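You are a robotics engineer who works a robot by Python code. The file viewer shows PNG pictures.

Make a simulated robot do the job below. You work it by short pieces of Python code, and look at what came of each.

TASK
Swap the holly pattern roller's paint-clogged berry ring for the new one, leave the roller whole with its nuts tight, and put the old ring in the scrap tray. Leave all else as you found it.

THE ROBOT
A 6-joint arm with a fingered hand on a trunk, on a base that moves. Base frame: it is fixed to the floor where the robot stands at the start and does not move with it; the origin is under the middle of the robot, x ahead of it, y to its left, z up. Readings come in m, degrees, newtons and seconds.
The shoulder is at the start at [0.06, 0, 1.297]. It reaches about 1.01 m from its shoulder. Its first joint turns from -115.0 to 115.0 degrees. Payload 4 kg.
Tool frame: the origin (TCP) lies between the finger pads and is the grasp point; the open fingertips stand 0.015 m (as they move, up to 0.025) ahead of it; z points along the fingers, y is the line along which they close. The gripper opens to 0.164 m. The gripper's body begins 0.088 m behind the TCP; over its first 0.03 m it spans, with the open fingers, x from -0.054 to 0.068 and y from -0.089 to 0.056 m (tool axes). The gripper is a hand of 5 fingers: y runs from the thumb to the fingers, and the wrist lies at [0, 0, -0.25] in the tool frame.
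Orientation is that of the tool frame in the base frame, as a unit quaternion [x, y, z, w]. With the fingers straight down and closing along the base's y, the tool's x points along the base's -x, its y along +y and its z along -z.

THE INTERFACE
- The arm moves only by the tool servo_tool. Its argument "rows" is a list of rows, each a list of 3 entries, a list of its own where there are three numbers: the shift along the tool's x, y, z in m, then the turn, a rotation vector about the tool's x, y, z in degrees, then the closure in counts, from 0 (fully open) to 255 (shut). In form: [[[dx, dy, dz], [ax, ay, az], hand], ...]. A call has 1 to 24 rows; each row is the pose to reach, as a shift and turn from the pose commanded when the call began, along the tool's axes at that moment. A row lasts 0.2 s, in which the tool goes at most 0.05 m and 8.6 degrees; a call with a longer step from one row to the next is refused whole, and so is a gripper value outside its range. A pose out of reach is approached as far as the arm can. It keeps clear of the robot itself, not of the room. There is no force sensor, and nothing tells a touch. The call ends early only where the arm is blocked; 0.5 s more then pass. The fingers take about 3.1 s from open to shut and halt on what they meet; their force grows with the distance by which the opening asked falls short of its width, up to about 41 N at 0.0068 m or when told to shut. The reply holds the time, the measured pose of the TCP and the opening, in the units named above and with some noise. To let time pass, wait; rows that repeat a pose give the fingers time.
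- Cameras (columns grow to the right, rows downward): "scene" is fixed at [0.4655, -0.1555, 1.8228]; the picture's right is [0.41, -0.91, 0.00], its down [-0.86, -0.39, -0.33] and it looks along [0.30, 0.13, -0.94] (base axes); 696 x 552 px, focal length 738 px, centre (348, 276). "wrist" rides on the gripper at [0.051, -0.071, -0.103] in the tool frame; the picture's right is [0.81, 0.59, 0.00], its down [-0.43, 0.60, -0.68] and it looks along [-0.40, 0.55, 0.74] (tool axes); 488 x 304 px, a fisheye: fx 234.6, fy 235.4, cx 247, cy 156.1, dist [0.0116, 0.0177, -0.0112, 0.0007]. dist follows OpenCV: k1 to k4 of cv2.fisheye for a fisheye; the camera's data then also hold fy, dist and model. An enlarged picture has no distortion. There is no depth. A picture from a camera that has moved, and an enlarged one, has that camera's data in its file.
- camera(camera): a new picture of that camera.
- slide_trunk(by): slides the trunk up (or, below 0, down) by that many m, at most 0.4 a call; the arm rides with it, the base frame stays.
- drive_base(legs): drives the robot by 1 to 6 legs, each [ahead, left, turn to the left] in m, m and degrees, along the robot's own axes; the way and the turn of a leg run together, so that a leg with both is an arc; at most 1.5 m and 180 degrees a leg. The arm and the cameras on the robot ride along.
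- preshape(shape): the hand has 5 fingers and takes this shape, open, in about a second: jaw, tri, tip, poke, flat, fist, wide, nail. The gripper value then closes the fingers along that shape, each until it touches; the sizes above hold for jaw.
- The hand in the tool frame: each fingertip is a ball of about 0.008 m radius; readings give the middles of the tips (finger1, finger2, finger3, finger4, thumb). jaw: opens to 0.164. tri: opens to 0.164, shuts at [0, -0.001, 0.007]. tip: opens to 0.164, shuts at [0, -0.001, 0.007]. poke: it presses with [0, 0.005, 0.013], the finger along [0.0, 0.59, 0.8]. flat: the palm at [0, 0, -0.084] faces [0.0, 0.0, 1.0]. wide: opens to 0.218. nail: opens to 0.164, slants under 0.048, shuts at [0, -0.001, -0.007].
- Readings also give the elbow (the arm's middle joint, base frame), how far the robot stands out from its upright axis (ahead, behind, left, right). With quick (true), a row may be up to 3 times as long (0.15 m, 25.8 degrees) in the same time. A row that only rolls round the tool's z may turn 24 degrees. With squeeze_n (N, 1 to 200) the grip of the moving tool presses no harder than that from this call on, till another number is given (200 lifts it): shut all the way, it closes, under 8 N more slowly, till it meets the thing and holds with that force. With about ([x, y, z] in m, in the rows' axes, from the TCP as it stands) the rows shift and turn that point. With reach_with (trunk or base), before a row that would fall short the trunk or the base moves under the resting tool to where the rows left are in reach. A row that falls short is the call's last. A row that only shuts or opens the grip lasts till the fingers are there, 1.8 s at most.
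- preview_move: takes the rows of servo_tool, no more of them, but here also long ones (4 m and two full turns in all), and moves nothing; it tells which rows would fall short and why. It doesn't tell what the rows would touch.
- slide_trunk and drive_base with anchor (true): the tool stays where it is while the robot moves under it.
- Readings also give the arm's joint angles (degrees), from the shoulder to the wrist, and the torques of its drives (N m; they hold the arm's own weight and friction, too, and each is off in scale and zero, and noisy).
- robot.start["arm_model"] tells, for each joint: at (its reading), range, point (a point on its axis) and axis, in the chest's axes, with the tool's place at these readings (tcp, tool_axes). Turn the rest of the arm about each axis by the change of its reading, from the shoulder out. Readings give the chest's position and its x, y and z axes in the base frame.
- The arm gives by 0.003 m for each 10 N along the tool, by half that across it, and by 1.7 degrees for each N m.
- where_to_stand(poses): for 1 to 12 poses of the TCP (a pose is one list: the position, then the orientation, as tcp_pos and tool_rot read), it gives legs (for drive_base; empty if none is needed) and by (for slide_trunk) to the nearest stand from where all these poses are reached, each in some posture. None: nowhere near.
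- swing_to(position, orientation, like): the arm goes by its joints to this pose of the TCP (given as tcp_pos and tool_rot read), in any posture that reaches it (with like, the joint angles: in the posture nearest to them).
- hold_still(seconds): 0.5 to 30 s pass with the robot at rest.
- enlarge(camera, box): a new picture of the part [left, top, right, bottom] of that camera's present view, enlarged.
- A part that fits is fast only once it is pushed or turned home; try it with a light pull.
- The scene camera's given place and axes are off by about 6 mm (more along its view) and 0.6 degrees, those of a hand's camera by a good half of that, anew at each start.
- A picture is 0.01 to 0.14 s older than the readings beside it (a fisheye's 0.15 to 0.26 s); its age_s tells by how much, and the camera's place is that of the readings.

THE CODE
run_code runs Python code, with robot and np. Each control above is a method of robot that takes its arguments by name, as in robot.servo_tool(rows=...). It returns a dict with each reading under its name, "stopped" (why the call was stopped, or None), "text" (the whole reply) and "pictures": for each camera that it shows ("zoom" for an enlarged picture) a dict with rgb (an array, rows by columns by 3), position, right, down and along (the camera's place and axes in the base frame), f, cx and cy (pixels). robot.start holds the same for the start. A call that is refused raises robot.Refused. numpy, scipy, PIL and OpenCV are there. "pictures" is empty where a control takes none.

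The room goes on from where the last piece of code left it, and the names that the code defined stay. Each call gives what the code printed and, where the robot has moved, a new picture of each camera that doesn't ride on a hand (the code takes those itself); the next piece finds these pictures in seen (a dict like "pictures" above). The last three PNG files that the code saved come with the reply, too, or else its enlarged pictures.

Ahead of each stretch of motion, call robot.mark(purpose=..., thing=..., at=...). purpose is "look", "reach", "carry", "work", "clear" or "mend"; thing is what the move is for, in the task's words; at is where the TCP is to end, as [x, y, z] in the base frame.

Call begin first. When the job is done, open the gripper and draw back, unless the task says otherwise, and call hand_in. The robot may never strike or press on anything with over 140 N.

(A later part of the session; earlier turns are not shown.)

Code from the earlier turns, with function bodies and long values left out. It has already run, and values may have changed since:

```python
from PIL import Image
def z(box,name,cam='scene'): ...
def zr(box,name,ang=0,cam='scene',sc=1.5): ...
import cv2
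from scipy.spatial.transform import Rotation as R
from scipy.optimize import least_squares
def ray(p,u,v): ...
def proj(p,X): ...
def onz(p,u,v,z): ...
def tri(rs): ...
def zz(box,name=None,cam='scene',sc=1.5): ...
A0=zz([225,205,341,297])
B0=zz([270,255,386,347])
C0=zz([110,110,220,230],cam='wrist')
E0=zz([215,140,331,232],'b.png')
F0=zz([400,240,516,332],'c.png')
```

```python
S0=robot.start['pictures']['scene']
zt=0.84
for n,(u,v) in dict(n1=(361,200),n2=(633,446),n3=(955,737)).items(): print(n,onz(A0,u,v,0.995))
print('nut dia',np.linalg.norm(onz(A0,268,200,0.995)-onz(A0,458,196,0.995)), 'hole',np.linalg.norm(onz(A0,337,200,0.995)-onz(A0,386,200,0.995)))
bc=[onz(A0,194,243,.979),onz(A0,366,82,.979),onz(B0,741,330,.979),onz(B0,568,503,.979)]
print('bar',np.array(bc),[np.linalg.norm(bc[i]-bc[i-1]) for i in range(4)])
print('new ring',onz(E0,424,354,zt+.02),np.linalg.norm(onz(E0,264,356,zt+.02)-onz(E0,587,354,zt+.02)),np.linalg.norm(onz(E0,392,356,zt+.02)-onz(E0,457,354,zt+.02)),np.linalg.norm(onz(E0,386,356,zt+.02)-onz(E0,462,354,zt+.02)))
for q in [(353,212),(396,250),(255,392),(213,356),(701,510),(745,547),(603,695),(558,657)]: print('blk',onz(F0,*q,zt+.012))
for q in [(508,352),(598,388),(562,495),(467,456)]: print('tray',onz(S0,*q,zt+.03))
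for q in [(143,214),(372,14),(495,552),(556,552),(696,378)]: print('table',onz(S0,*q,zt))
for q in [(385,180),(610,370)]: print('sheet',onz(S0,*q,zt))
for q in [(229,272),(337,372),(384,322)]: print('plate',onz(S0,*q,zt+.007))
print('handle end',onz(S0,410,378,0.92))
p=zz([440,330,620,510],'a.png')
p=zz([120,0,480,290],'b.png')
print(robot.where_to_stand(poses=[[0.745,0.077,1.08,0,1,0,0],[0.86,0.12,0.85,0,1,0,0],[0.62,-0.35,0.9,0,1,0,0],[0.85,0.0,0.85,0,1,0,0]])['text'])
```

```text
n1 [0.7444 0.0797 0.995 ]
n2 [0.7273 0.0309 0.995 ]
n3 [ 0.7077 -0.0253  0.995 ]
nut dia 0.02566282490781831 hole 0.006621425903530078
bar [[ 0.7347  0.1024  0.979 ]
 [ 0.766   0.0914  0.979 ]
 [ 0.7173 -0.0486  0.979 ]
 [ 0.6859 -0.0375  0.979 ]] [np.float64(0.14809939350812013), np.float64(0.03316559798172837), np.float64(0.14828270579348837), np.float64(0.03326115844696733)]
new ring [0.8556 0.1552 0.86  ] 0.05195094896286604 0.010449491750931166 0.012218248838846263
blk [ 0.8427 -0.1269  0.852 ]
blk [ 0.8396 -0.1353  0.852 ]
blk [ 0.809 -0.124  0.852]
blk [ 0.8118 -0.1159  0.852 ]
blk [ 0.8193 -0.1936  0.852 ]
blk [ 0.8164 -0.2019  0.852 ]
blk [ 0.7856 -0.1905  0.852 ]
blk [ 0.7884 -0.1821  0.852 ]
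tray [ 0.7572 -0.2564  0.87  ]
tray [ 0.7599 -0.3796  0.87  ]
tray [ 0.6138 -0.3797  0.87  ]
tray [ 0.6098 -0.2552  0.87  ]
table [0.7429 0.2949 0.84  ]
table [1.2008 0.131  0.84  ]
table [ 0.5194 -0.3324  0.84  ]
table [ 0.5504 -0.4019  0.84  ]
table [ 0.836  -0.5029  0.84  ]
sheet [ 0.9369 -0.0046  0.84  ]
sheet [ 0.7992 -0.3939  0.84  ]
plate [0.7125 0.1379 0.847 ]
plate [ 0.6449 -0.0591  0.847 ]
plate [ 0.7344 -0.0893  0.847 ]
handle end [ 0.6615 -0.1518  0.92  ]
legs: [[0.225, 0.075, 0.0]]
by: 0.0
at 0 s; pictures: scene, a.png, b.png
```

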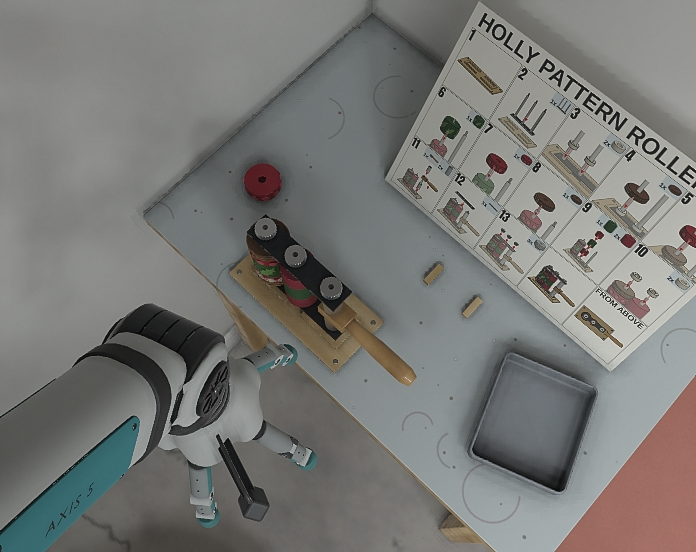

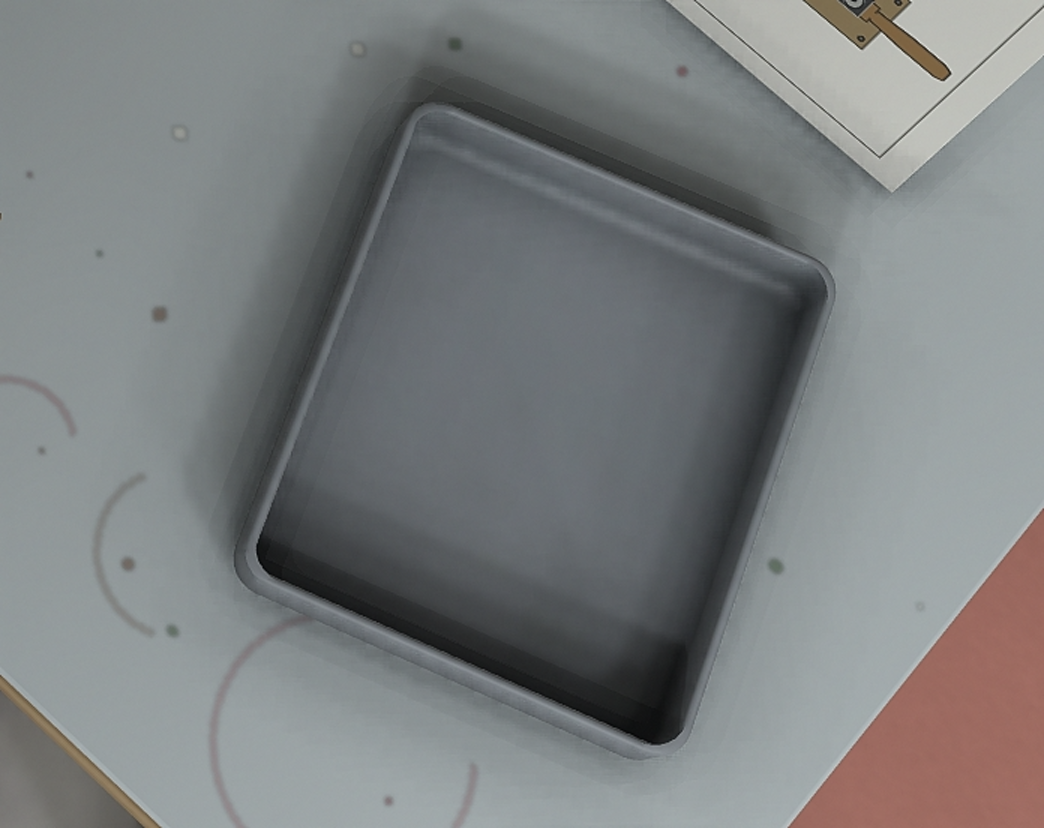

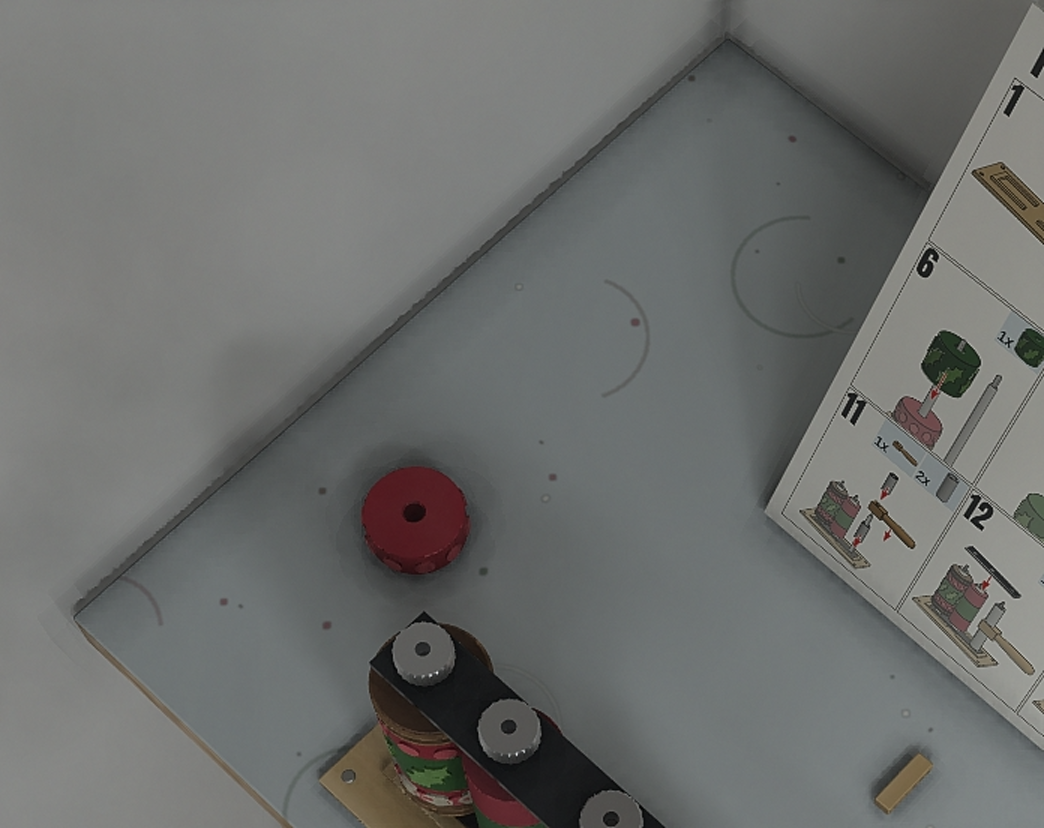

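```python
for i in range(4):
    r=robot.camera(camera='wrist')
    print({k:v for k,v in r.items() if k not in('pictures','text')}, r['pictures']['wrist']['position'],r['pictures']['wrist']['along'])
r=robot.preview_move(rows=[[[0,0,0.0],[0,0,120],150],[[0,0,0.0],[0,0,250],150]])
print(r['text'])
TH=np.radians(-19.3);EX=np.array([np.cos(TH),np.sin(TH),0]);EY=np.array([-np.sin(TH),np.cos(TH),0]);EZ=np.array([0,0,1.])
o,d=ray(S0,479,1); b=onz(S0,385,180,zt)
t=((b-o)@EY)/(d@EY);top=o+t*d;print('sheet top',top,(top-b)@EX,(top-b)[2])
```

```text
{'stopped': None, 'taken': ''} [ 0.4681 -0.0706  1.1737] [ 0.3982  0.5465 -0.7368]
{'stopped': None, 'taken': ''} [ 0.4681 -0.0706  1.1737] [ 0.3982  0.5465 -0.7368]
{'stopped': None, 'taken': ''} [ 0.4681 -0.0706  1.1737] [ 0.3982  0.5465 -0.7368]
{'stopped': None, 'taken': ''} [ 0.4681 -0.0706  1.1737] [ 0.3982  0.5465 -0.7368]
every row is in reach
fingertips at the last pose, as now bent (base frame): [[0.574, -0.07, 1.065], [0.468, -0.074, 1.065], [0.431, 0.025, 1.065], [0.515, 0.09, 1.065], [0.603, 0.031, 1.065]]
sheet top [ 1.0768 -0.0536  1.0985] 0.1482305810259766 0.2585065805320016
at 0 s; pictures: scene
```

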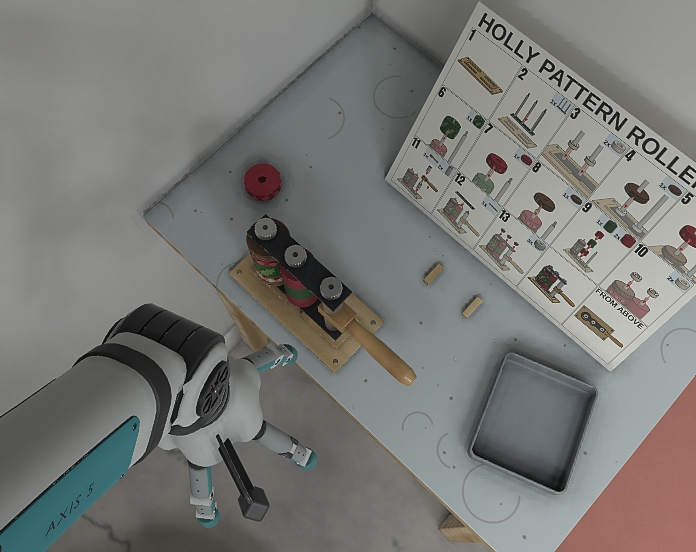

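```python
LOG=[]
def show(r,keys=('time_s','tcp_pos','tool_rot','opening','joint angles','joint torques','stopped')):
    print({k:r.get(k) for k in keys})
def wpic(name=None,sc=2):
    p=dict(robot.camera(camera='wrist')['pictures']['wrist'])
    if name: Image.fromarray(cv2.resize(p['rgb'],None,fx=sc,fy=sc,interpolation=cv2.INTER_CUBIC)).save(name)
    return p
W0=wpic()
robot.mark(purpose='reach',thing='roller nuts',at=[0.738,0.0,1.072])
r=robot.drive_base(legs=[[0.22,0,0]])
print(r['text']);LOG.append(r)
W1=wpic('a.png');print({k:v for k,v in W1.items() if k!='rgb'})
```

```text
time_s: 2.4
tcp_pos: [0.736, 0.0011, 1.0709]
tool_rot: [0.001, 1.0, -0.001, -0.002]
opening: 0.1642
shape: jaw
fingertips: [[0.0847, -0.0284, 0.0071], [0.0536, 0.0735, 0.0069], [-0.0535, 0.0733, 0.0064], [-0.0847, -0.0279, 0.0068], [0.0003, -0.0901, 0.0074]]
joint angles: [-0.1, 22.4, 0.0, 118.0, -0.1, 39.7, -89.9]
joint torques: [-0.31, -17.61, -0.2, -6.48, -0.19, 0.01, 0.05]
elbow: [0.448, -0.0009, 1.6078]
trunk travel left (down, up): [-0.825, 0.165]
robot x, y, heading: [0.2167, 0.0012, -0.1]
stands out: [0.616, 0.338, 0.308, 0.308]
chest position: [0.2195, 0.0011, 1.2963]
chest axes: [[1.0, -0.0013, -0.0016], [0.0013, 1.0, -0.0008], [0.0016, 0.0008, 1.0]]
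{'position': array([ 0.6854, -0.0708,  1.1736]), 'right': array([-0.808 ,  0.589 , -0.0008]), 'down': array([0.4345, 0.597 , 0.6744]), 'along': array([ 0.3978,  0.5447, -0.7384]), 'f': 234.6, 'cx': 247.0, 'cy': 156.1, 'fy': 235.4, 'dist': array([ 0.0116,  0.0177, -0.0112,  0.0007]), 'model': 'fisheye', 'age_s': 0.181}
at 2 s; pictures: scene, a.png
```

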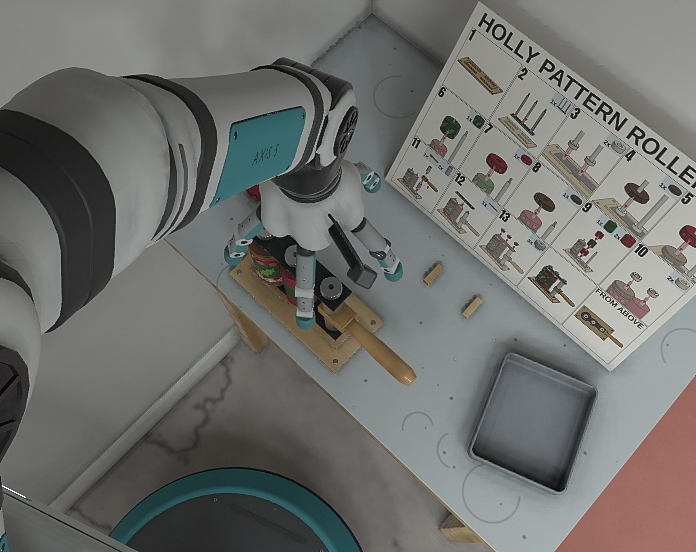

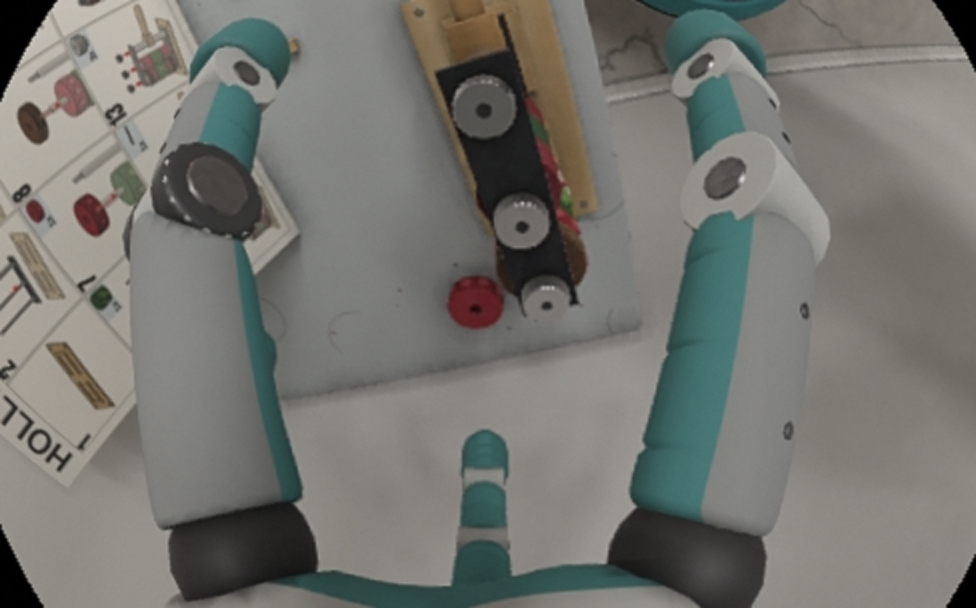

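```python
def grab(X,half=45,name=None,cam='wrist',base=None,sc=1):
    p=base if base is not None else (wpic() if cam=='wrist' else S0)
    u,v=proj(p,np.array(X))[0]
    W,H=(488,304) if cam=='wrist' else (696,552)
    hx=half if cam=='wrist' else half*696/552
    u=np.clip(u,hx,W-hx);v=np.clip(v,half,H-half)
    return zz([u-hx,v-half,u+hx,v+half],name,cam=cam,sc=sc)
def tiles():
    out=[]
    for v in (0,71,142,214):
        for u in (90,162,234,306):
            out.append(zz([u,v,u+90,v+90],cam='wrist',sc=1))
    return out
def ortho(ps,C,half=0.03,n=400,ax=None):
    ex,ey=ax if ax is not None else (-EY,-EX)
    g=(np.arange(n)+.5-n/2)*2*half/n
    U,V=np.meshgrid(g,g)
    P=np.array(C)+U[...,None]*ex+V[...,None]*ey
    out=np.zeros((n,n,3),np.uint8);best=np.full((n,n),-1e9)
    for p in (ps if isinstance(ps,list) else [ps]):
        uv=proj(p,P.reshape(-1,3)).reshape(n,n,2).astype(np.float32)
        h,w=p['rgb'].shape[:2]
        m=np.minimum(np.minimum(uv[...,0],w-uv[...,0]),np.minimum(uv[...,1],h-uv[...,1]))
        if m.max()<0: continue
        im=cv2.remap(p['rgb'],uv[...,0]-.5,uv[...,1]-.5,cv2.INTER_LINEAR)
        k=(m>best)&(m>0);out[k]=im[k];best[k]=m[k]
    return out
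def save(ims,name,cols=None):
    if isinstance(ims,list):
        cols=cols or len(ims)
        h=max(i.shape[0] for i in ims);w=max(i.shape[1] for i in ims)
        rows=-(-len(ims)//cols);o=np.zeros((h*rows,w*cols,3),np.uint8)
        for k,i in enumerate(ims): o[k//cols*h:k//cols*h+i.shape[0],k%cols*w:k%cols*w+i.shape[1]]=i
        ims=o
    Image.fromarray(ims).save(name)
N=[np.array([0.7444,0.0797,0.995]),np.array([0.7273,0.0309,0.995]),np.array([0.7077,-0.0253,0.995])]
T={}
T[1]=tiles()
print([(t['rgb'].shape,round(t['f'])) for t in T[1]])
save(ortho(T[1],N[1],0.1,1000),'a.png')
SF1=[zz([215,215,331,307],'b.png'),zz([320,150,450,300],'c.png')]
```

```text
[((488, 488, 3), 756), ((488, 488, 3), 927), ((488, 488, 3), 942), ((488, 488, 3), 783), ((488, 488, 3), 919), ((488, 488, 3), 1167), ((488, 488, 3), 1180), ((488, 488, 3), 954), ((488, 488, 3), 935), ((488, 488, 3), 1178), ((488, 488, 3), 1190), ((488, 488, 3), 970), ((488, 488, 3), 778), ((488, 488, 3), 962), ((488, 488, 3), 976), ((488, 488, 3), 815)]
at 2 s; pictures: a.png, b.png, c.png
```

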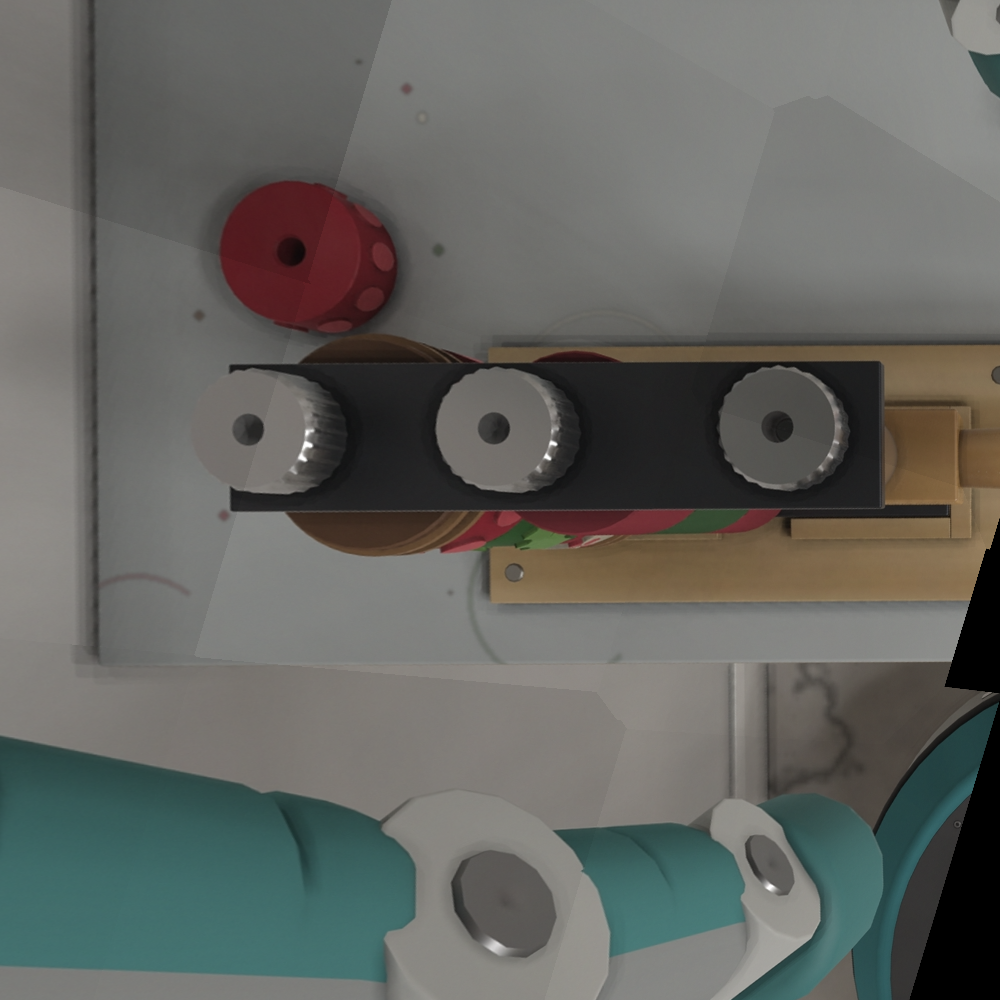

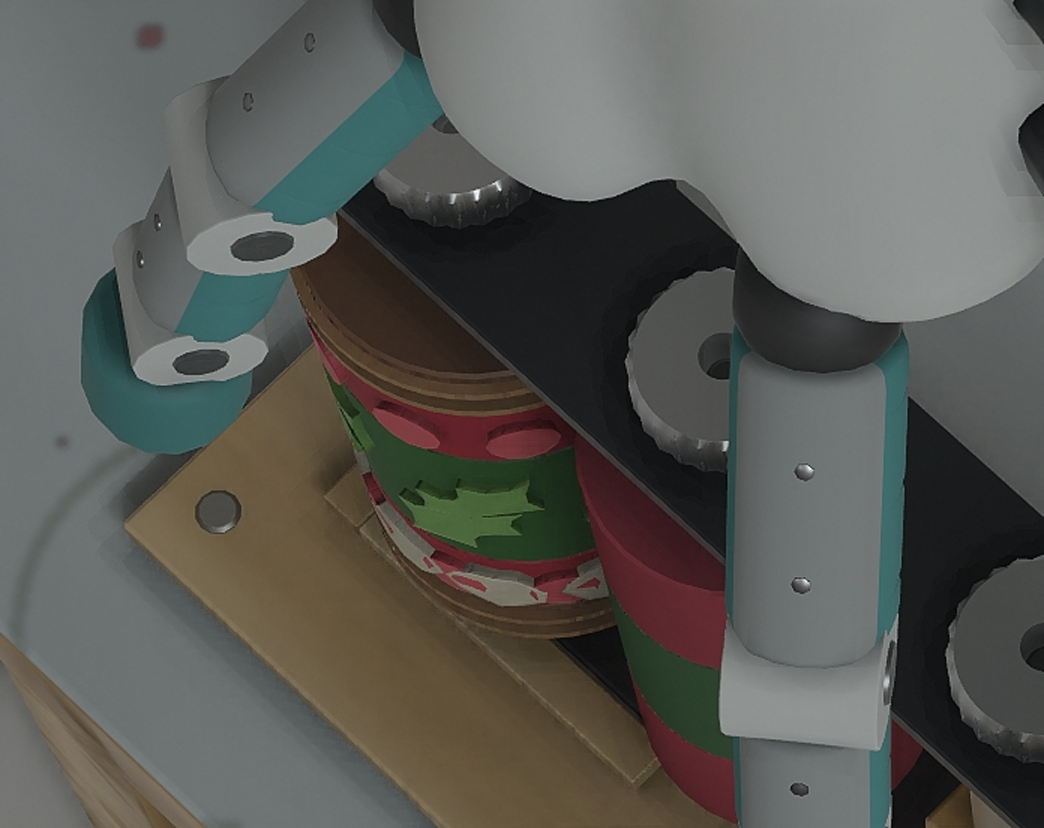

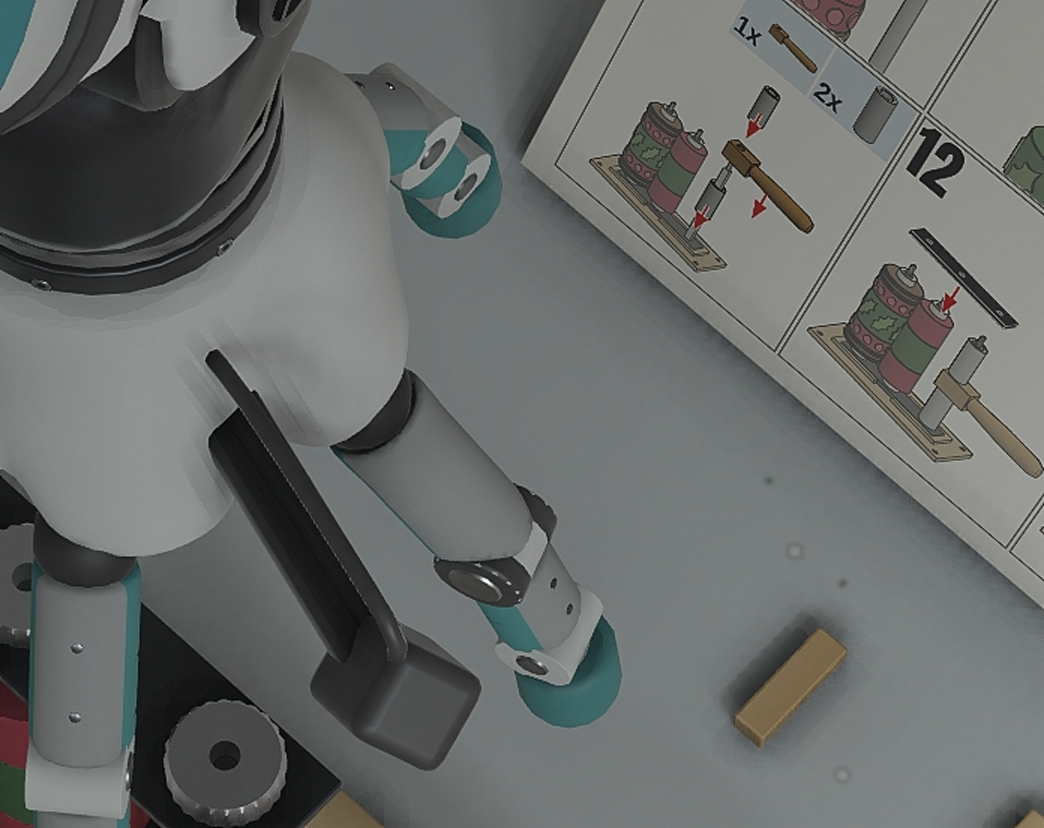

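```python
R0=R.from_matrix(np.array([[-1,0,0],[0,1,0],[0,0,-1.]]).T)
def RY(psi): return R0*R.from_rotvec([0,0,np.radians(psi)])
CMD=dict(p=np.array([0.7364,0.0004,1.0710]),psi=0.,tilt=np.zeros(3),h=0)
def ROT(psi,tilt): return R.from_rotvec(np.radians(tilt))*RY(psi)
def cnt(o): return int(round(255*(1-o/0.1642)))
def mkrows(wps):
    Rc=ROT(CMD['psi'],CMD['tilt']);rows=[]
    for p,psi,tilt,h in wps:
        d=Rc.inv().apply(np.array(p)-CMD['p'])
        if np.allclose(tilt,CMD['tilt']): rv=np.array([0,0,psi-CMD['psi']])
        else: rv=np.degrees((Rc.inv()*ROT(psi,tilt)).as_rotvec())
        rows.append([[round(float(x),6) for x in d],[round(float(x),4) for x in rv],int(round(h))])
    return rows
def run(wps,**kw):
    r=None
    for i in range(0,len(wps),24):
        w=wps[i:i+24]
        r=robot.servo_tool(rows=mkrows(w),**kw)
        p,psi,tilt,h=w[-1]
        CMD.update(p=np.array(p,float),psi=float(psi),tilt=np.array(tilt,float),h=h)
        r['cmd']={k:np.copy(v) for k,v in CMD.items()};LOG.append(r)
        if r['stopped']: print('STOPPED',r['text']);raise RuntimeError('stopped')
    return r
def seg(a,b,n,ease=False):
    out=[]
    for k in range(1,n+1):
        s=k/n
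        if ease: s=s*s*(3-2*s)
        out.append(tuple(np.array(x)*(1-s)+np.array(y)*s for x,y in zip(a,b)))
    return out
def cur(): return (CMD['p'].copy(),CMD['psi'],CMD['tilt'].copy(),CMD['h'])
def W(p=None,psi=None,tilt=None,h=None,base=None):
    c=base or cur()
    return (np.array(p,float) if p is not None else c[0],psi if psi is not None else c[1],np.array(tilt,float) if tilt is not None else c[2],h if h is not None else c[3])
def meas(r):
    Rm=R.from_quat(r['tool_rot']);c=r['cmd']
    e=np.degrees((ROT(c['psi'],c['tilt']).inv()*Rm).as_rotvec())
    print('t',r['time_s'],'cmd',c['p'],round(float(c['psi']),1),'dp mm',np.round((np.array(r['tcp_pos'])-c['p'])*1000,1),'drot',np.round(e,2),'open',r['opening'],'j7',r['joint angles'][6],'tq',r['joint torques'])
TP={1:{k:np.copy(v) for k,v in CMD.items()}}
robot.mark(purpose='reach',thing='nut by the handle',at=[0.709,-0.025,1.035])
a=cur();b=W([0.709,-0.025,1.04],258,h=cnt(0.036))
path=seg(a,b,12)
for k in range(3):
    r=run(path[4*k:4*k+4]);meas(r)
    T[2+k]=tiles();TP[2+k]=r['cmd']
    print(r['fingertips'])
    wpic('abc'[k]+'.png')
print(r['text'])
```

```text
Traceback (most recent call last):
  File "code10", line 45, in <module>
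    r=run(path[4*k:4*k+4]);meas(r)
  File "code10", line 19, in run
    r=robot.servo_tool(rows=mkrows(w),**kw)
Refused: row 1 steps farther than a row can; nothing moved
at 2 s; pictures: scene
```

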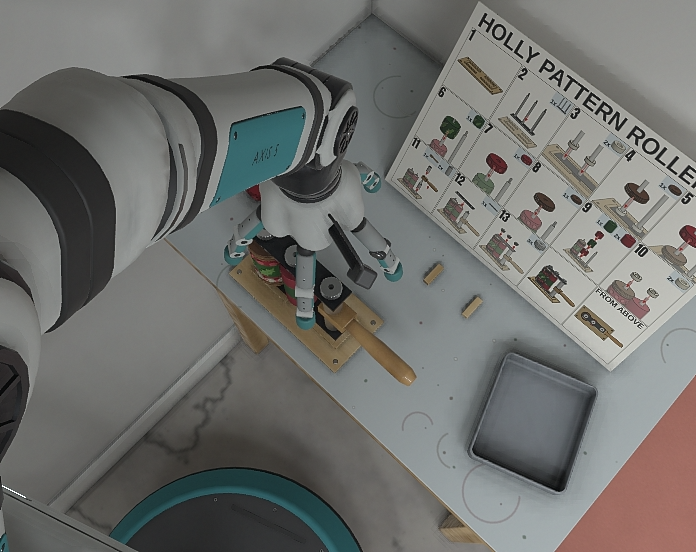

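```python
for k in range(3):
    r=run(path[4*k:4*k+4],quick=True);meas(r)
    T[2+k]=tiles();TP[2+k]=r['cmd']
    print(r['fingertips'])
    wpic('abc'[k]+'.png')
print(r['text'])
```

```text
t 4.3 cmd [ 0.7273 -0.0081  1.0607] 86.0 dp mm [-0.2 -1.4  0.9] drot [ 0.41 -0.07  0.03] open 0.1159 j7 -5.4 tq [-0.3, -16.49, -0.2, -6.49, -0.17, 0.06, 0.07]
[[0.0626, -0.0211, 0.0066], [0.0394, 0.0532, 0.0061], [-0.0388, 0.0542, 0.0058], [-0.0639, -0.0206, 0.007], [0.0, -0.0671, 0.0058]]
t 5.6 cmd [ 0.7181 -0.0165  1.0503] 172.0 dp mm [ 0.1 -1.9  0.7] drot [ 0.02 -0.23  0.2 ] open 0.0829 j7 79.8 tq [-0.01, -17.1, -0.01, -6.51, -0.21, 0.05, 0.08]
[[0.0461, -0.0155, 0.0068], [0.0299, 0.0401, 0.006], [-0.0287, 0.0398, 0.0058], [-0.0471, -0.0151, 0.0067], [0.0002, -0.0488, 0.0068]]
t 6.9 cmd [ 0.709 -0.025  1.04 ] 258.0 dp mm [ 0.  -2.4  0.3] drot [-0.07 -0.09  0.3 ] open 0.0386 j7 164.4 tq [-0.57, -16.37, -0.15, -6.06, -0.21, 0.02, 0.03]
[[0.0267, -0.0091, 0.0075], [0.0168, 0.0226, 0.0074], [-0.016, 0.0233, 0.0071], [-0.0275, -0.0092, 0.007], [-0.0006, -0.0278, 0.0073]]
time_s: 6.9
tcp_pos: [0.709, -0.0274, 1.0403]
tool_rot: [0.775, -0.631, -0.001, 0.0]
opening: 0.0386
shape: jaw
fingertips: [[0.0267, -0.0091, 0.0075], [0.0168, 0.0226, 0.0074], [-0.016, 0.0233, 0.0071], [-0.0275, -0.0092, 0.007], [-0.0006, -0.0278, 0.0073]]
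joint angles: [3.7, 23.0, 0.0, 123.1, 0.1, 33.9, 164.4]
joint torques: [-0.57, -16.37, -0.15, -6.06, -0.21, 0.02, 0.03]
elbow: [0.4516, -0.0097, 1.607]
joints allow a turn about the tool's z of: [0.0, -330.0]
trunk travel left (down, up): [-0.825, 0.165]
robot x, y, heading: [0.2167, 0.0012, -0.1]
stands out: [0.598, 0.338, 0.308, 0.308]
chest position: [0.219, 0.0009, 1.2963]
chest axes: [[1.0, -0.0013, -0.0012], [0.0013, 1.0, -0.0007], [0.0012, 0.0007, 1.0]]
at 7 s; pictures: scene, a.png, b.png, c.png
```

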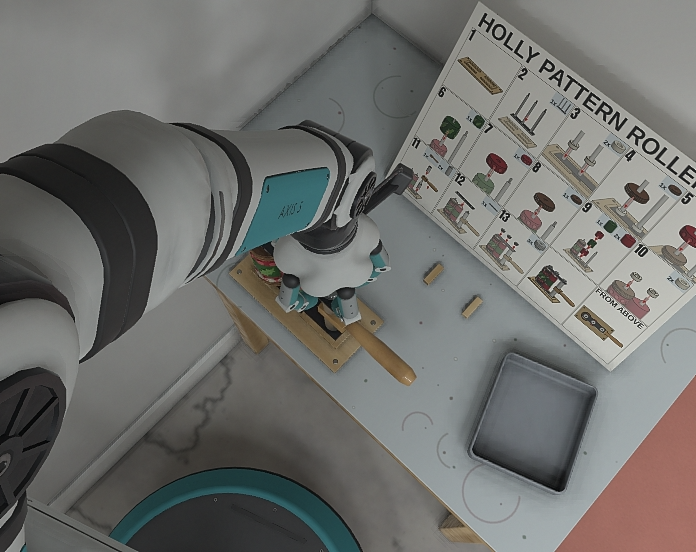

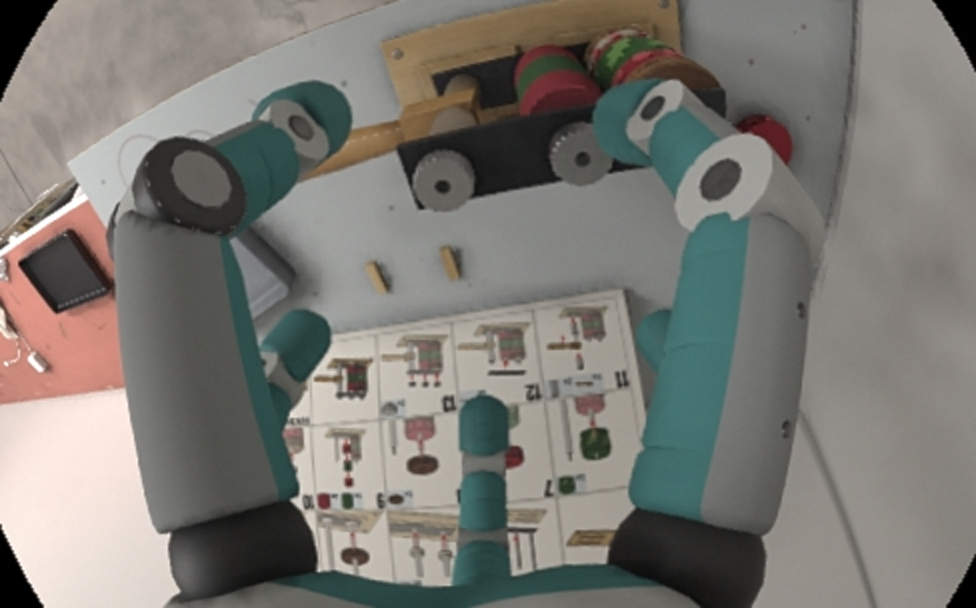

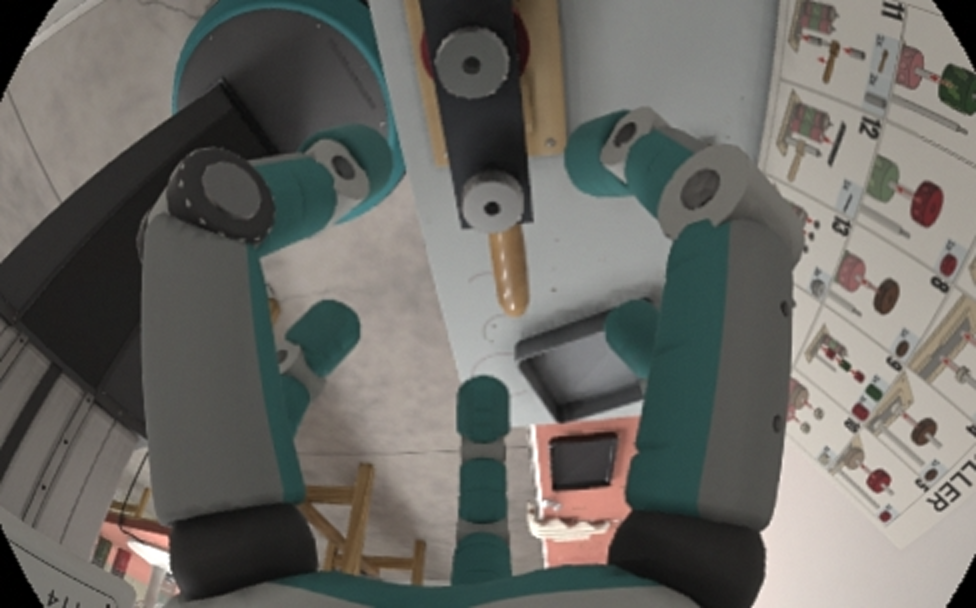

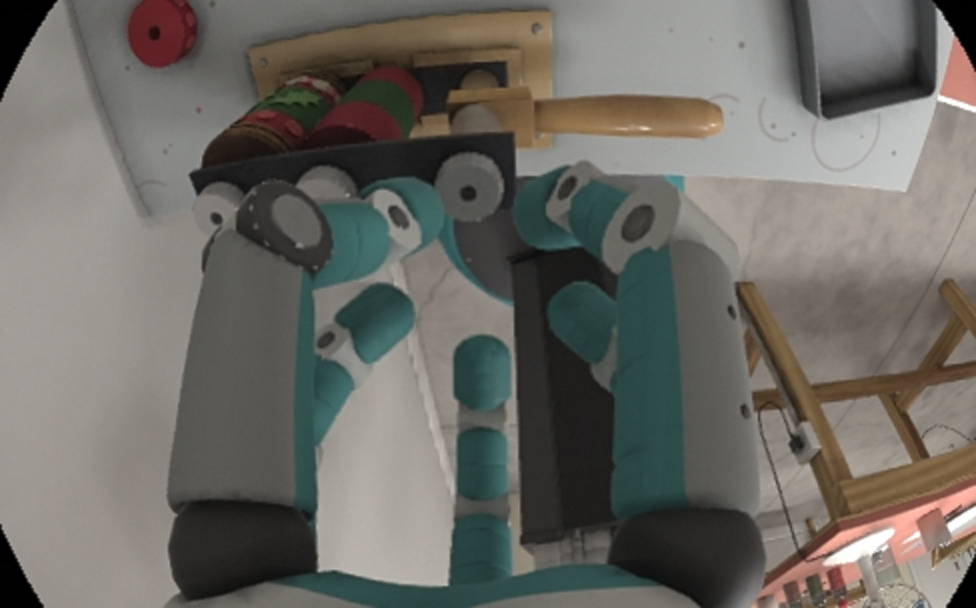

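```python
T['s']=[A0,B0,E0,F0,S0]
N=[np.array([0.7478,0.0825,0.985]),np.array([0.7305,0.0331,0.985]),np.array([0.7106,-0.0237,0.985])]
ims=[ortho(T[k] if k!='s' else [A0,B0],N[j],0.02,240) for j in range(3) for k in ('s',1,2,3,4)]
save(ims,'a.png',5)
ims=[ortho(T[k],np.array([0.745,0.02,0.835]),0.18,600) for k in ('s',1,2,4)]
save(ims,'b.png',2)
```

```text
at 7 s; pictures: a.png, b.png
```

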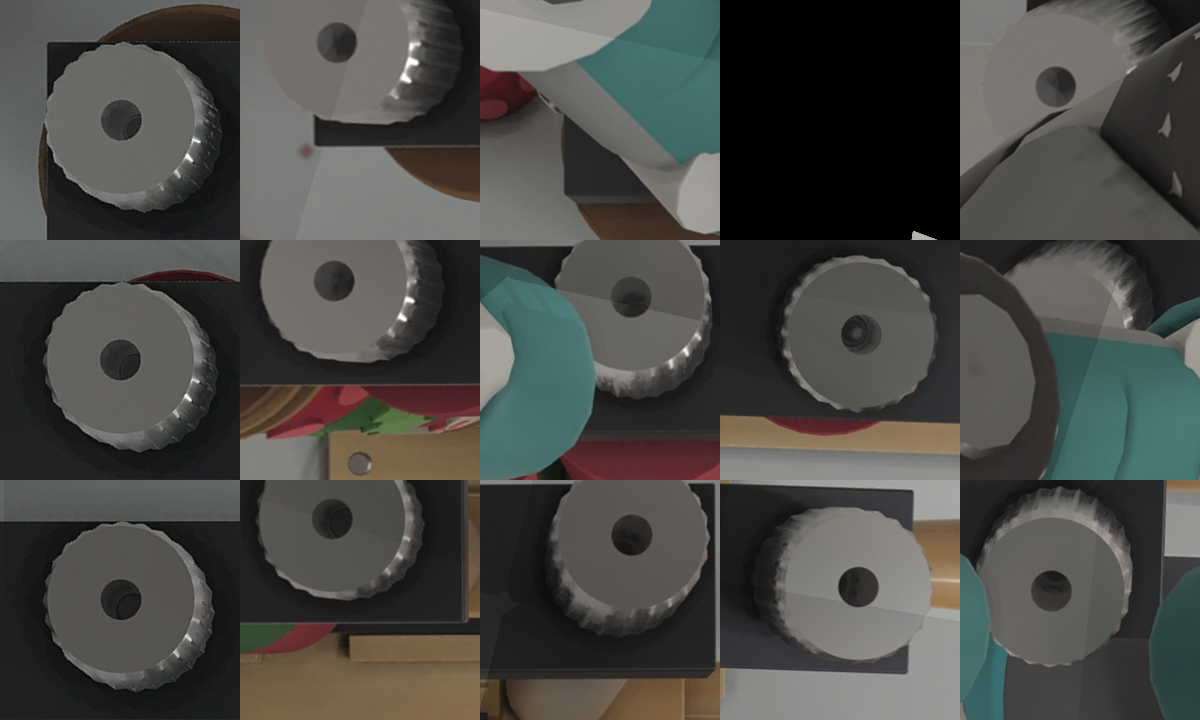

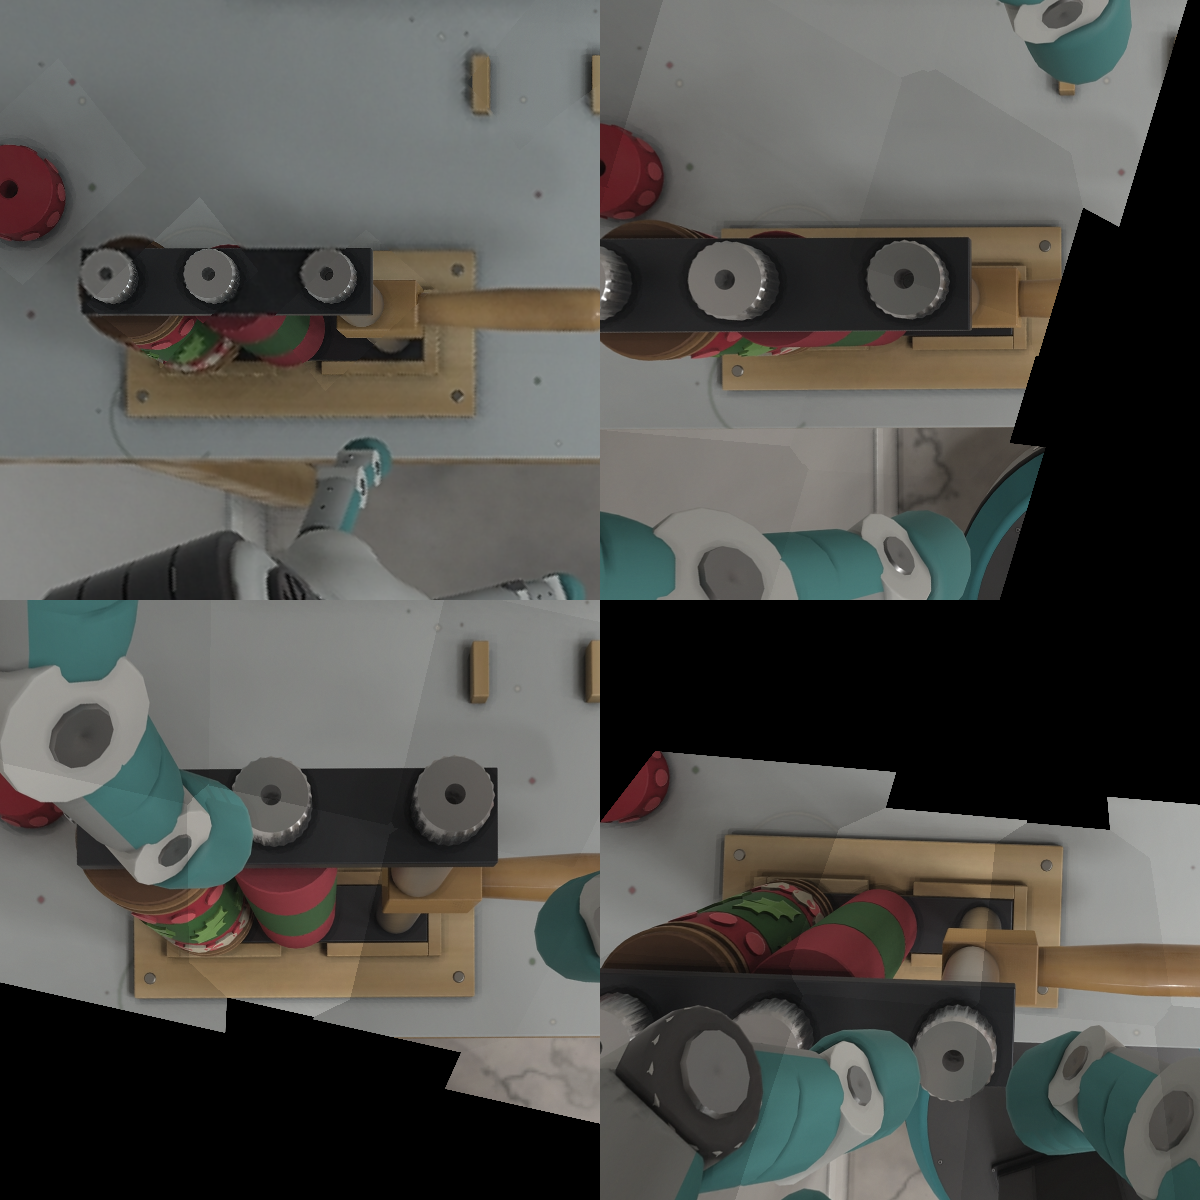

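```python
def o2p(C,half,n,u,v): return np.array(C)+(u-n/2)*2*half/n*(-EY)+(v-n/2)*2*half/n*(-EX)
T['s']=[A0,B0,E0,F0]+[]
Cb=np.array([0.745,0.02,0.835])
G={'sFL':o2p(Cb,.18,600,143,396),'sFR':o2p(Cb,.18,600,457,396),'sBR':o2p(Cb,.18,600,457,270),'sBL':o2p(Cb,.18,600,143,270),
 'p1':o2p(Cb,.18,600,538,194),'p2':o2p(Cb,.18,600,92,187),'p3':o2p(Cb,.18,600,31,314),'p4':o2p(Cb,.18,600,72,82),'p5':o2p(Cb,.18,600,523,99),'p6':o2p(Cb,.18,600,537,380)}
T['s']+= [grab(G[k],46,cam='scene') for k in ('sFR','p6')]
Tk=['s',1,2,3,4]
ims=[ortho(T[k],G[g],0.024,120) for k in Tk for g in G]
save(ims,'a.png',10)
Bc=[N[0]+EX*.0167+EY*.018,N[0]-EX*.0167+EY*.018,N[2]+EX*.0167-EY*.02,N[2]-EX*.0167-EY*.02]
for b in Bc:b[2]=0.969
save([ortho(T[k],b,0.02,200) for b in Bc for k in Tk],'b.png',5)
```

```text
at 7 s; pictures: a.png, b.png
```

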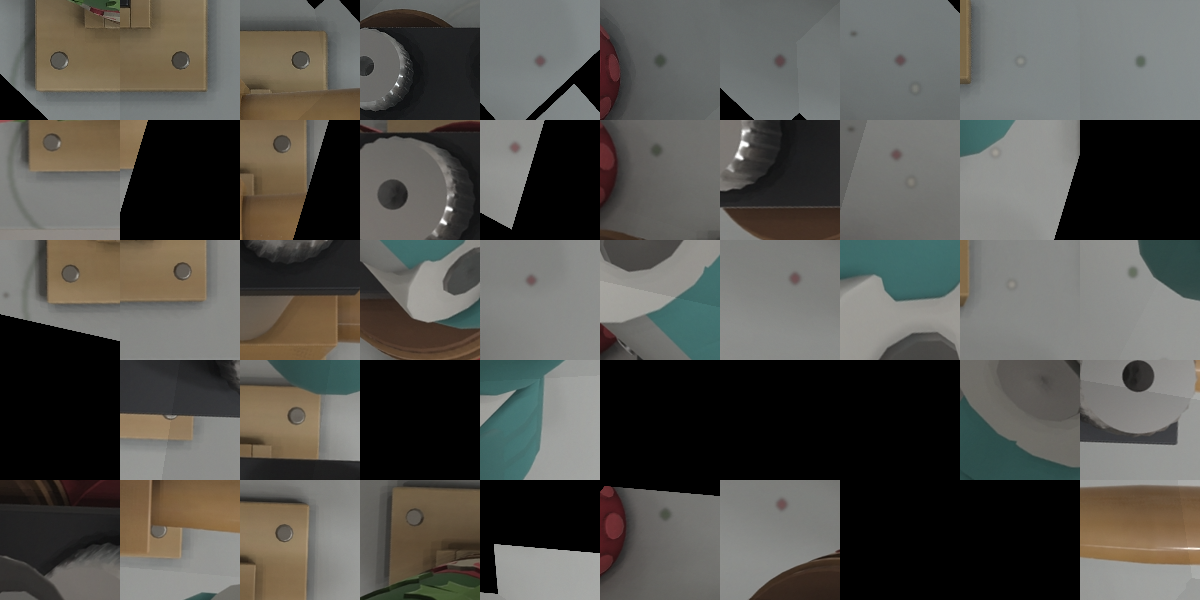

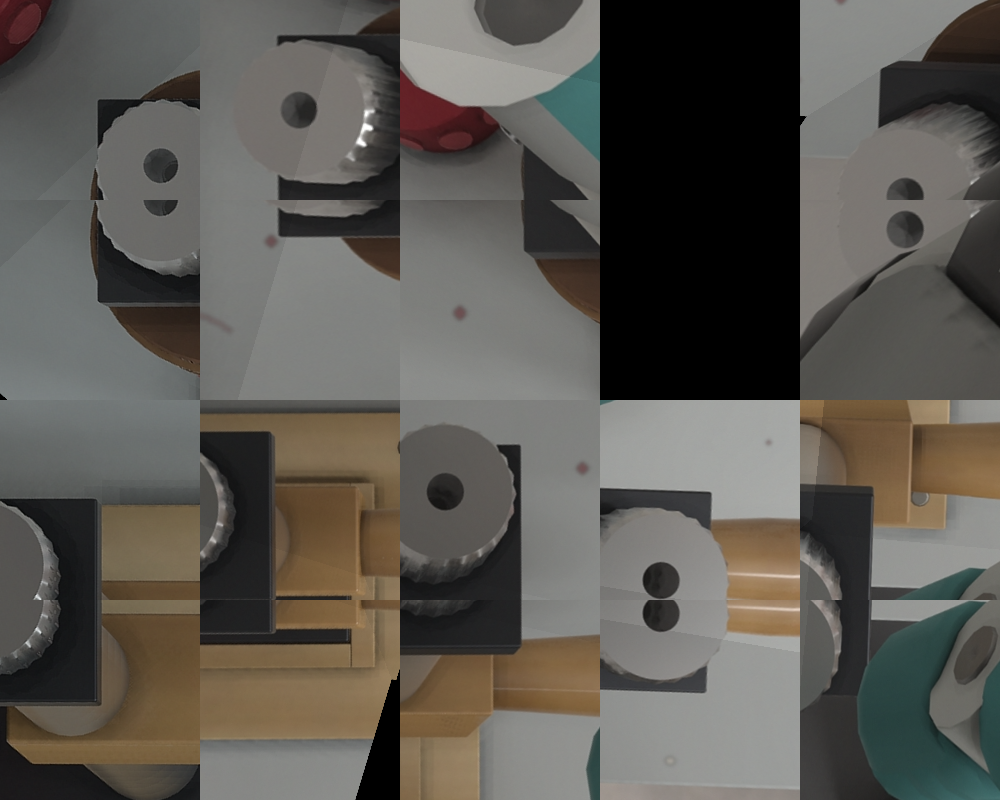

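```python
OBS=[]  # view, name, direction in camera frame
def camR(p): return np.array([p['right'],p['down'],p['along']]).T
def addobs(k,name,P,p=None):
    p=p or RAW[k][0]
    d=camR(p).T@(P-p['position']);OBS.append((k,name,d/np.linalg.norm(d)))
RAW=T
for j,row in enumerate([{'s':(121,120),1:(96.5,42.5),4:(95.5,86.5)},{'s':(120.5,119.5),1:(94,40.5),2:(151,57),3:(141,94)},{'s':(121,119.5),1:(92,39),2:(151.5,55),3:(138.5,107),4:(91,111)}]):
    for k,uv in row.items(): addobs(k,'n%d'%j,o2p(N[j],.02,240,*uv))
for k,row in {'s':dict(sFL=(59.5,60.5),sFR=(60.5,60.5),sBR=(60.5,60),p1=(60.5,61),p2=(60.5,60.5),p3=(60,61),p4=(60,60),p5=(60.5,61),p6=(60.5,61)),
 1:dict(sFL=(52,23),sBR=(42,24),p1=(35.5,27.5),p2=(56.5,30),p4=(56.5,35),p5=(35.5,33)),
 2:dict(sFL=(70,33.5),sFR=(62.5,31),p1=(51.5,40),p3=(75,38.5),p5=(52,44.5),p6=(52.5,32)),
 3:dict(sBR=(56.5,56),sFR=(51,53.5)),
 4:dict(sBR=(45,53.5),p2=(65,34),p3=(62,24.5),sFR=(38.5,50.5))}.items():
    for g,uv in row.items(): addobs(k,g,o2p(G[g],.024,120,*uv))
# nominal camera mount
CT=np.array([0.051,-0.071,-0.103])
ca=np.array([-0.3982,0.5465,0.7368]);cr=np.array([0.809,0.5878,0]);ca=ca-cr*(ca@cr);ca/=np.linalg.norm(ca)
CR=np.array([cr,np.cross(ca,cr),ca]).T
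def toolpose(p):
    Rt=camR(p)@CR.T
    Rt=R.from_matrix(Rt).as_matrix()
    return p['position']-Rt@CT,Rt
for k in (1,2,3,4):
    t,Rt=toolpose(T[k][0]);print(k,(t-TP[k]['p'])*1000,np.degrees((RY(TP[k]['psi']).inv()*R.from_matrix(Rt)).as_rotvec()))
def BA(pts0,groups,verbose=True,sp=0.0007,sr=0.12):
    names=sorted({o[1] for o in OBS});views=sorted({o[0] for o in OBS if o[0]!='s'},key=str)
    def unpack(x):
        return x[:6],x[6:12],{k:x[12+6*i:18+6*i] for i,k in enumerate(views)},{n:x[12+6*len(views)+3*i:][:3] for i,n in enumerate(names)}
    TPs={k:toolpose(RAW[k][0]) for k in views}
    def cams(w,s,dv):
        out={'s':(S0['position']+s[:3],R.from_rotvec(s[3:]).as_matrix()@camR(S0))}
        for k in views:
            t,Rt=TPs[k];Rt=R.from_rotvec(dv[k][3:]).as_matrix()@Rt;t=t+dv[k][:3]
            out[k]=(t+Rt@(CT+w[:3]),Rt@R.from_rotvec(w[3:]).as_matrix()@CR)
        return out
    def res(x):
        w,s,dv,P=unpack(x);C=cams(w,s,dv);e=[]
        for k,n,d in OBS:
            o,Rc=C[k];v=P[n]-o;v/=np.linalg.norm(v)
            e+=list(np.cross(v,Rc@d)/(0.0003 if k=='s' else 0.0008))
        e+=list(w[:3]/.003)+list(w[3:]/np.radians(.35))+list(s[:3]/.007)+list(s[3:]/np.radians(.6))
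        for k in views:e+=list(dv[k][:3]/sp)+list(dv[k][3:]/np.radians(sr))
        for g in groups:
            zs=np.array([P[n][2] for n in g if n in P]);e+=list((zs-zs.mean())/.0002)
        return np.array(e)
    x0=np.concatenate([np.zeros(12+6*len(views))]+[pts0[n] for n in names])
    so=least_squares(res,x0,x_scale=0.001,loss='soft_l1')
    w,s,dv,P=unpack(so.x)
    cov=np.linalg.inv(so.jac.T@so.jac);sw,ss,sdv,sP=unpack(np.sqrt(np.diag(cov)))
    if verbose:
        print('cost',so.cost,'wrist',w[:3]*1000,np.degrees(w[3:]),'+-',sw[:3]*1000,np.degrees(sw[3:]));print('scene',s[:3]*1000,np.degrees(s[3:]))
        for k in views:print(k,dv[k][:3]*1000,np.degrees(dv[k][3:]))
        for n in names:print(n,P[n],sP[n]*1000)
    return w,s,dv,P,cams(w,s,dv)
P0=dict(G);P0.update(n0=N[0],n1=N[1],n2=N[2])
GR=[['n0','n1','n2'],['sFL','sFR','sBR','sBL'],['p1','p2','p3','p4','p5','p6']]
w,s,dv,P,CAM=BA(P0,GR)
```

```text
1 [ 0.0346 -0.5244 -0.6058] [0.1362 0.0419 0.0891]
2 [-0.6163 -2.3151  1.0202] [ 0.3257 -0.0999 -0.0476]
3 [-0.711  -2.7589 -0.1185] [ 0.0279 -0.2781  0.188 ]
4 [-1.0825 -3.2168  1.7377] [-0.2223 -0.0693  0.3006]
cost 41.990624409420306 wrist [ 6.4569 -1.9283 -0.276 ] [ 0.0886  0.1383 -0.0492] +- [0.9719 0.917  2.9633] [0.1114 0.1075 0.3417]
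scene [ 5.0592 -3.7135 -1.2662] [ 0.2578 -0.0366 -0.3736]
1 [-0.6442 -0.162   0.5517] [ 0.0674  0.0242 -0.7229]
2 [ 0.8573  0.1757 -0.5592] [ 0.0128  0.0935 -0.687 ]
3 [-0.7913 -0.0177  0.3399] [-0.1457 -0.079   1.2493]
4 [ 0.5155  0.038  -0.3182] [ 0.2187 -0.0919  1.4404]
n0 [0.7554 0.081  0.9837] [1.2337 1.1526 3.9943]
n1 [0.7378 0.0315 0.9837] [0.8048 0.6444 3.9979]
n2 [ 0.7172 -0.0253  0.9838] [0.6075 0.4113 3.9893]
p1 [ 0.7682 -0.1366  0.8177] [1.51   1.4713 5.4038]
p2 [0.8644 0.1184 0.8177] [2.1814 2.0907 5.4045]
p3 [0.8037 0.1799 0.8177] [2.3322 2.2709 5.4036]
p4 [0.929  0.1084 0.8177] [2.6499 2.5465 5.4046]
p5 [ 0.8257 -0.1475  0.8177] [1.8761 1.8423 5.4048]
p6 [ 0.6614 -0.0979  0.8177] [1.2714 1.2177 5.402 ]
sBR [ 0.7396 -0.0752  0.8249] [0.9284 0.8507 5.331 ]
sFL [0.7319 0.1303 0.8249] [1.6696 1.6184 5.3317]
sFR [ 0.6674 -0.0492  0.825 ] [0.9581 0.8785 5.3276]
at 7 s; pictures: none, as the robot has not moved
```

```python
T[5]=tiles()
for k in (4,5): print([ (t['position'].tolist(),t['age_s']) for t in (T[k][0],T[k][7],T[k][-1])],T[k][0]['right'])
ims=[ortho(T[k],G[g],0.024,240) for k in (4,5) for g in ('sBR','sBL','p2','p3')]+[ortho(T[k],N[j],0.02,240) for k in (4,5) for j in (0,2)]
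save(ims,'a.png',4)
```

```text
[([0.7882, -0.0638, 1.1444], 0.205), ([0.7882, -0.0638, 1.1444], 0.205), ([0.7882, -0.0638, 1.1444], 0.205)] [-0.4116 -0.9114  0.0013]
[([0.7882, -0.0638, 1.1444], 0.205), ([0.7882, -0.0638, 1.1444], 0.205), ([0.7882, -0.0638, 1.1444], 0.205)] [-0.4116 -0.9114  0.0013]
at 7 s; pictures: a.png
```

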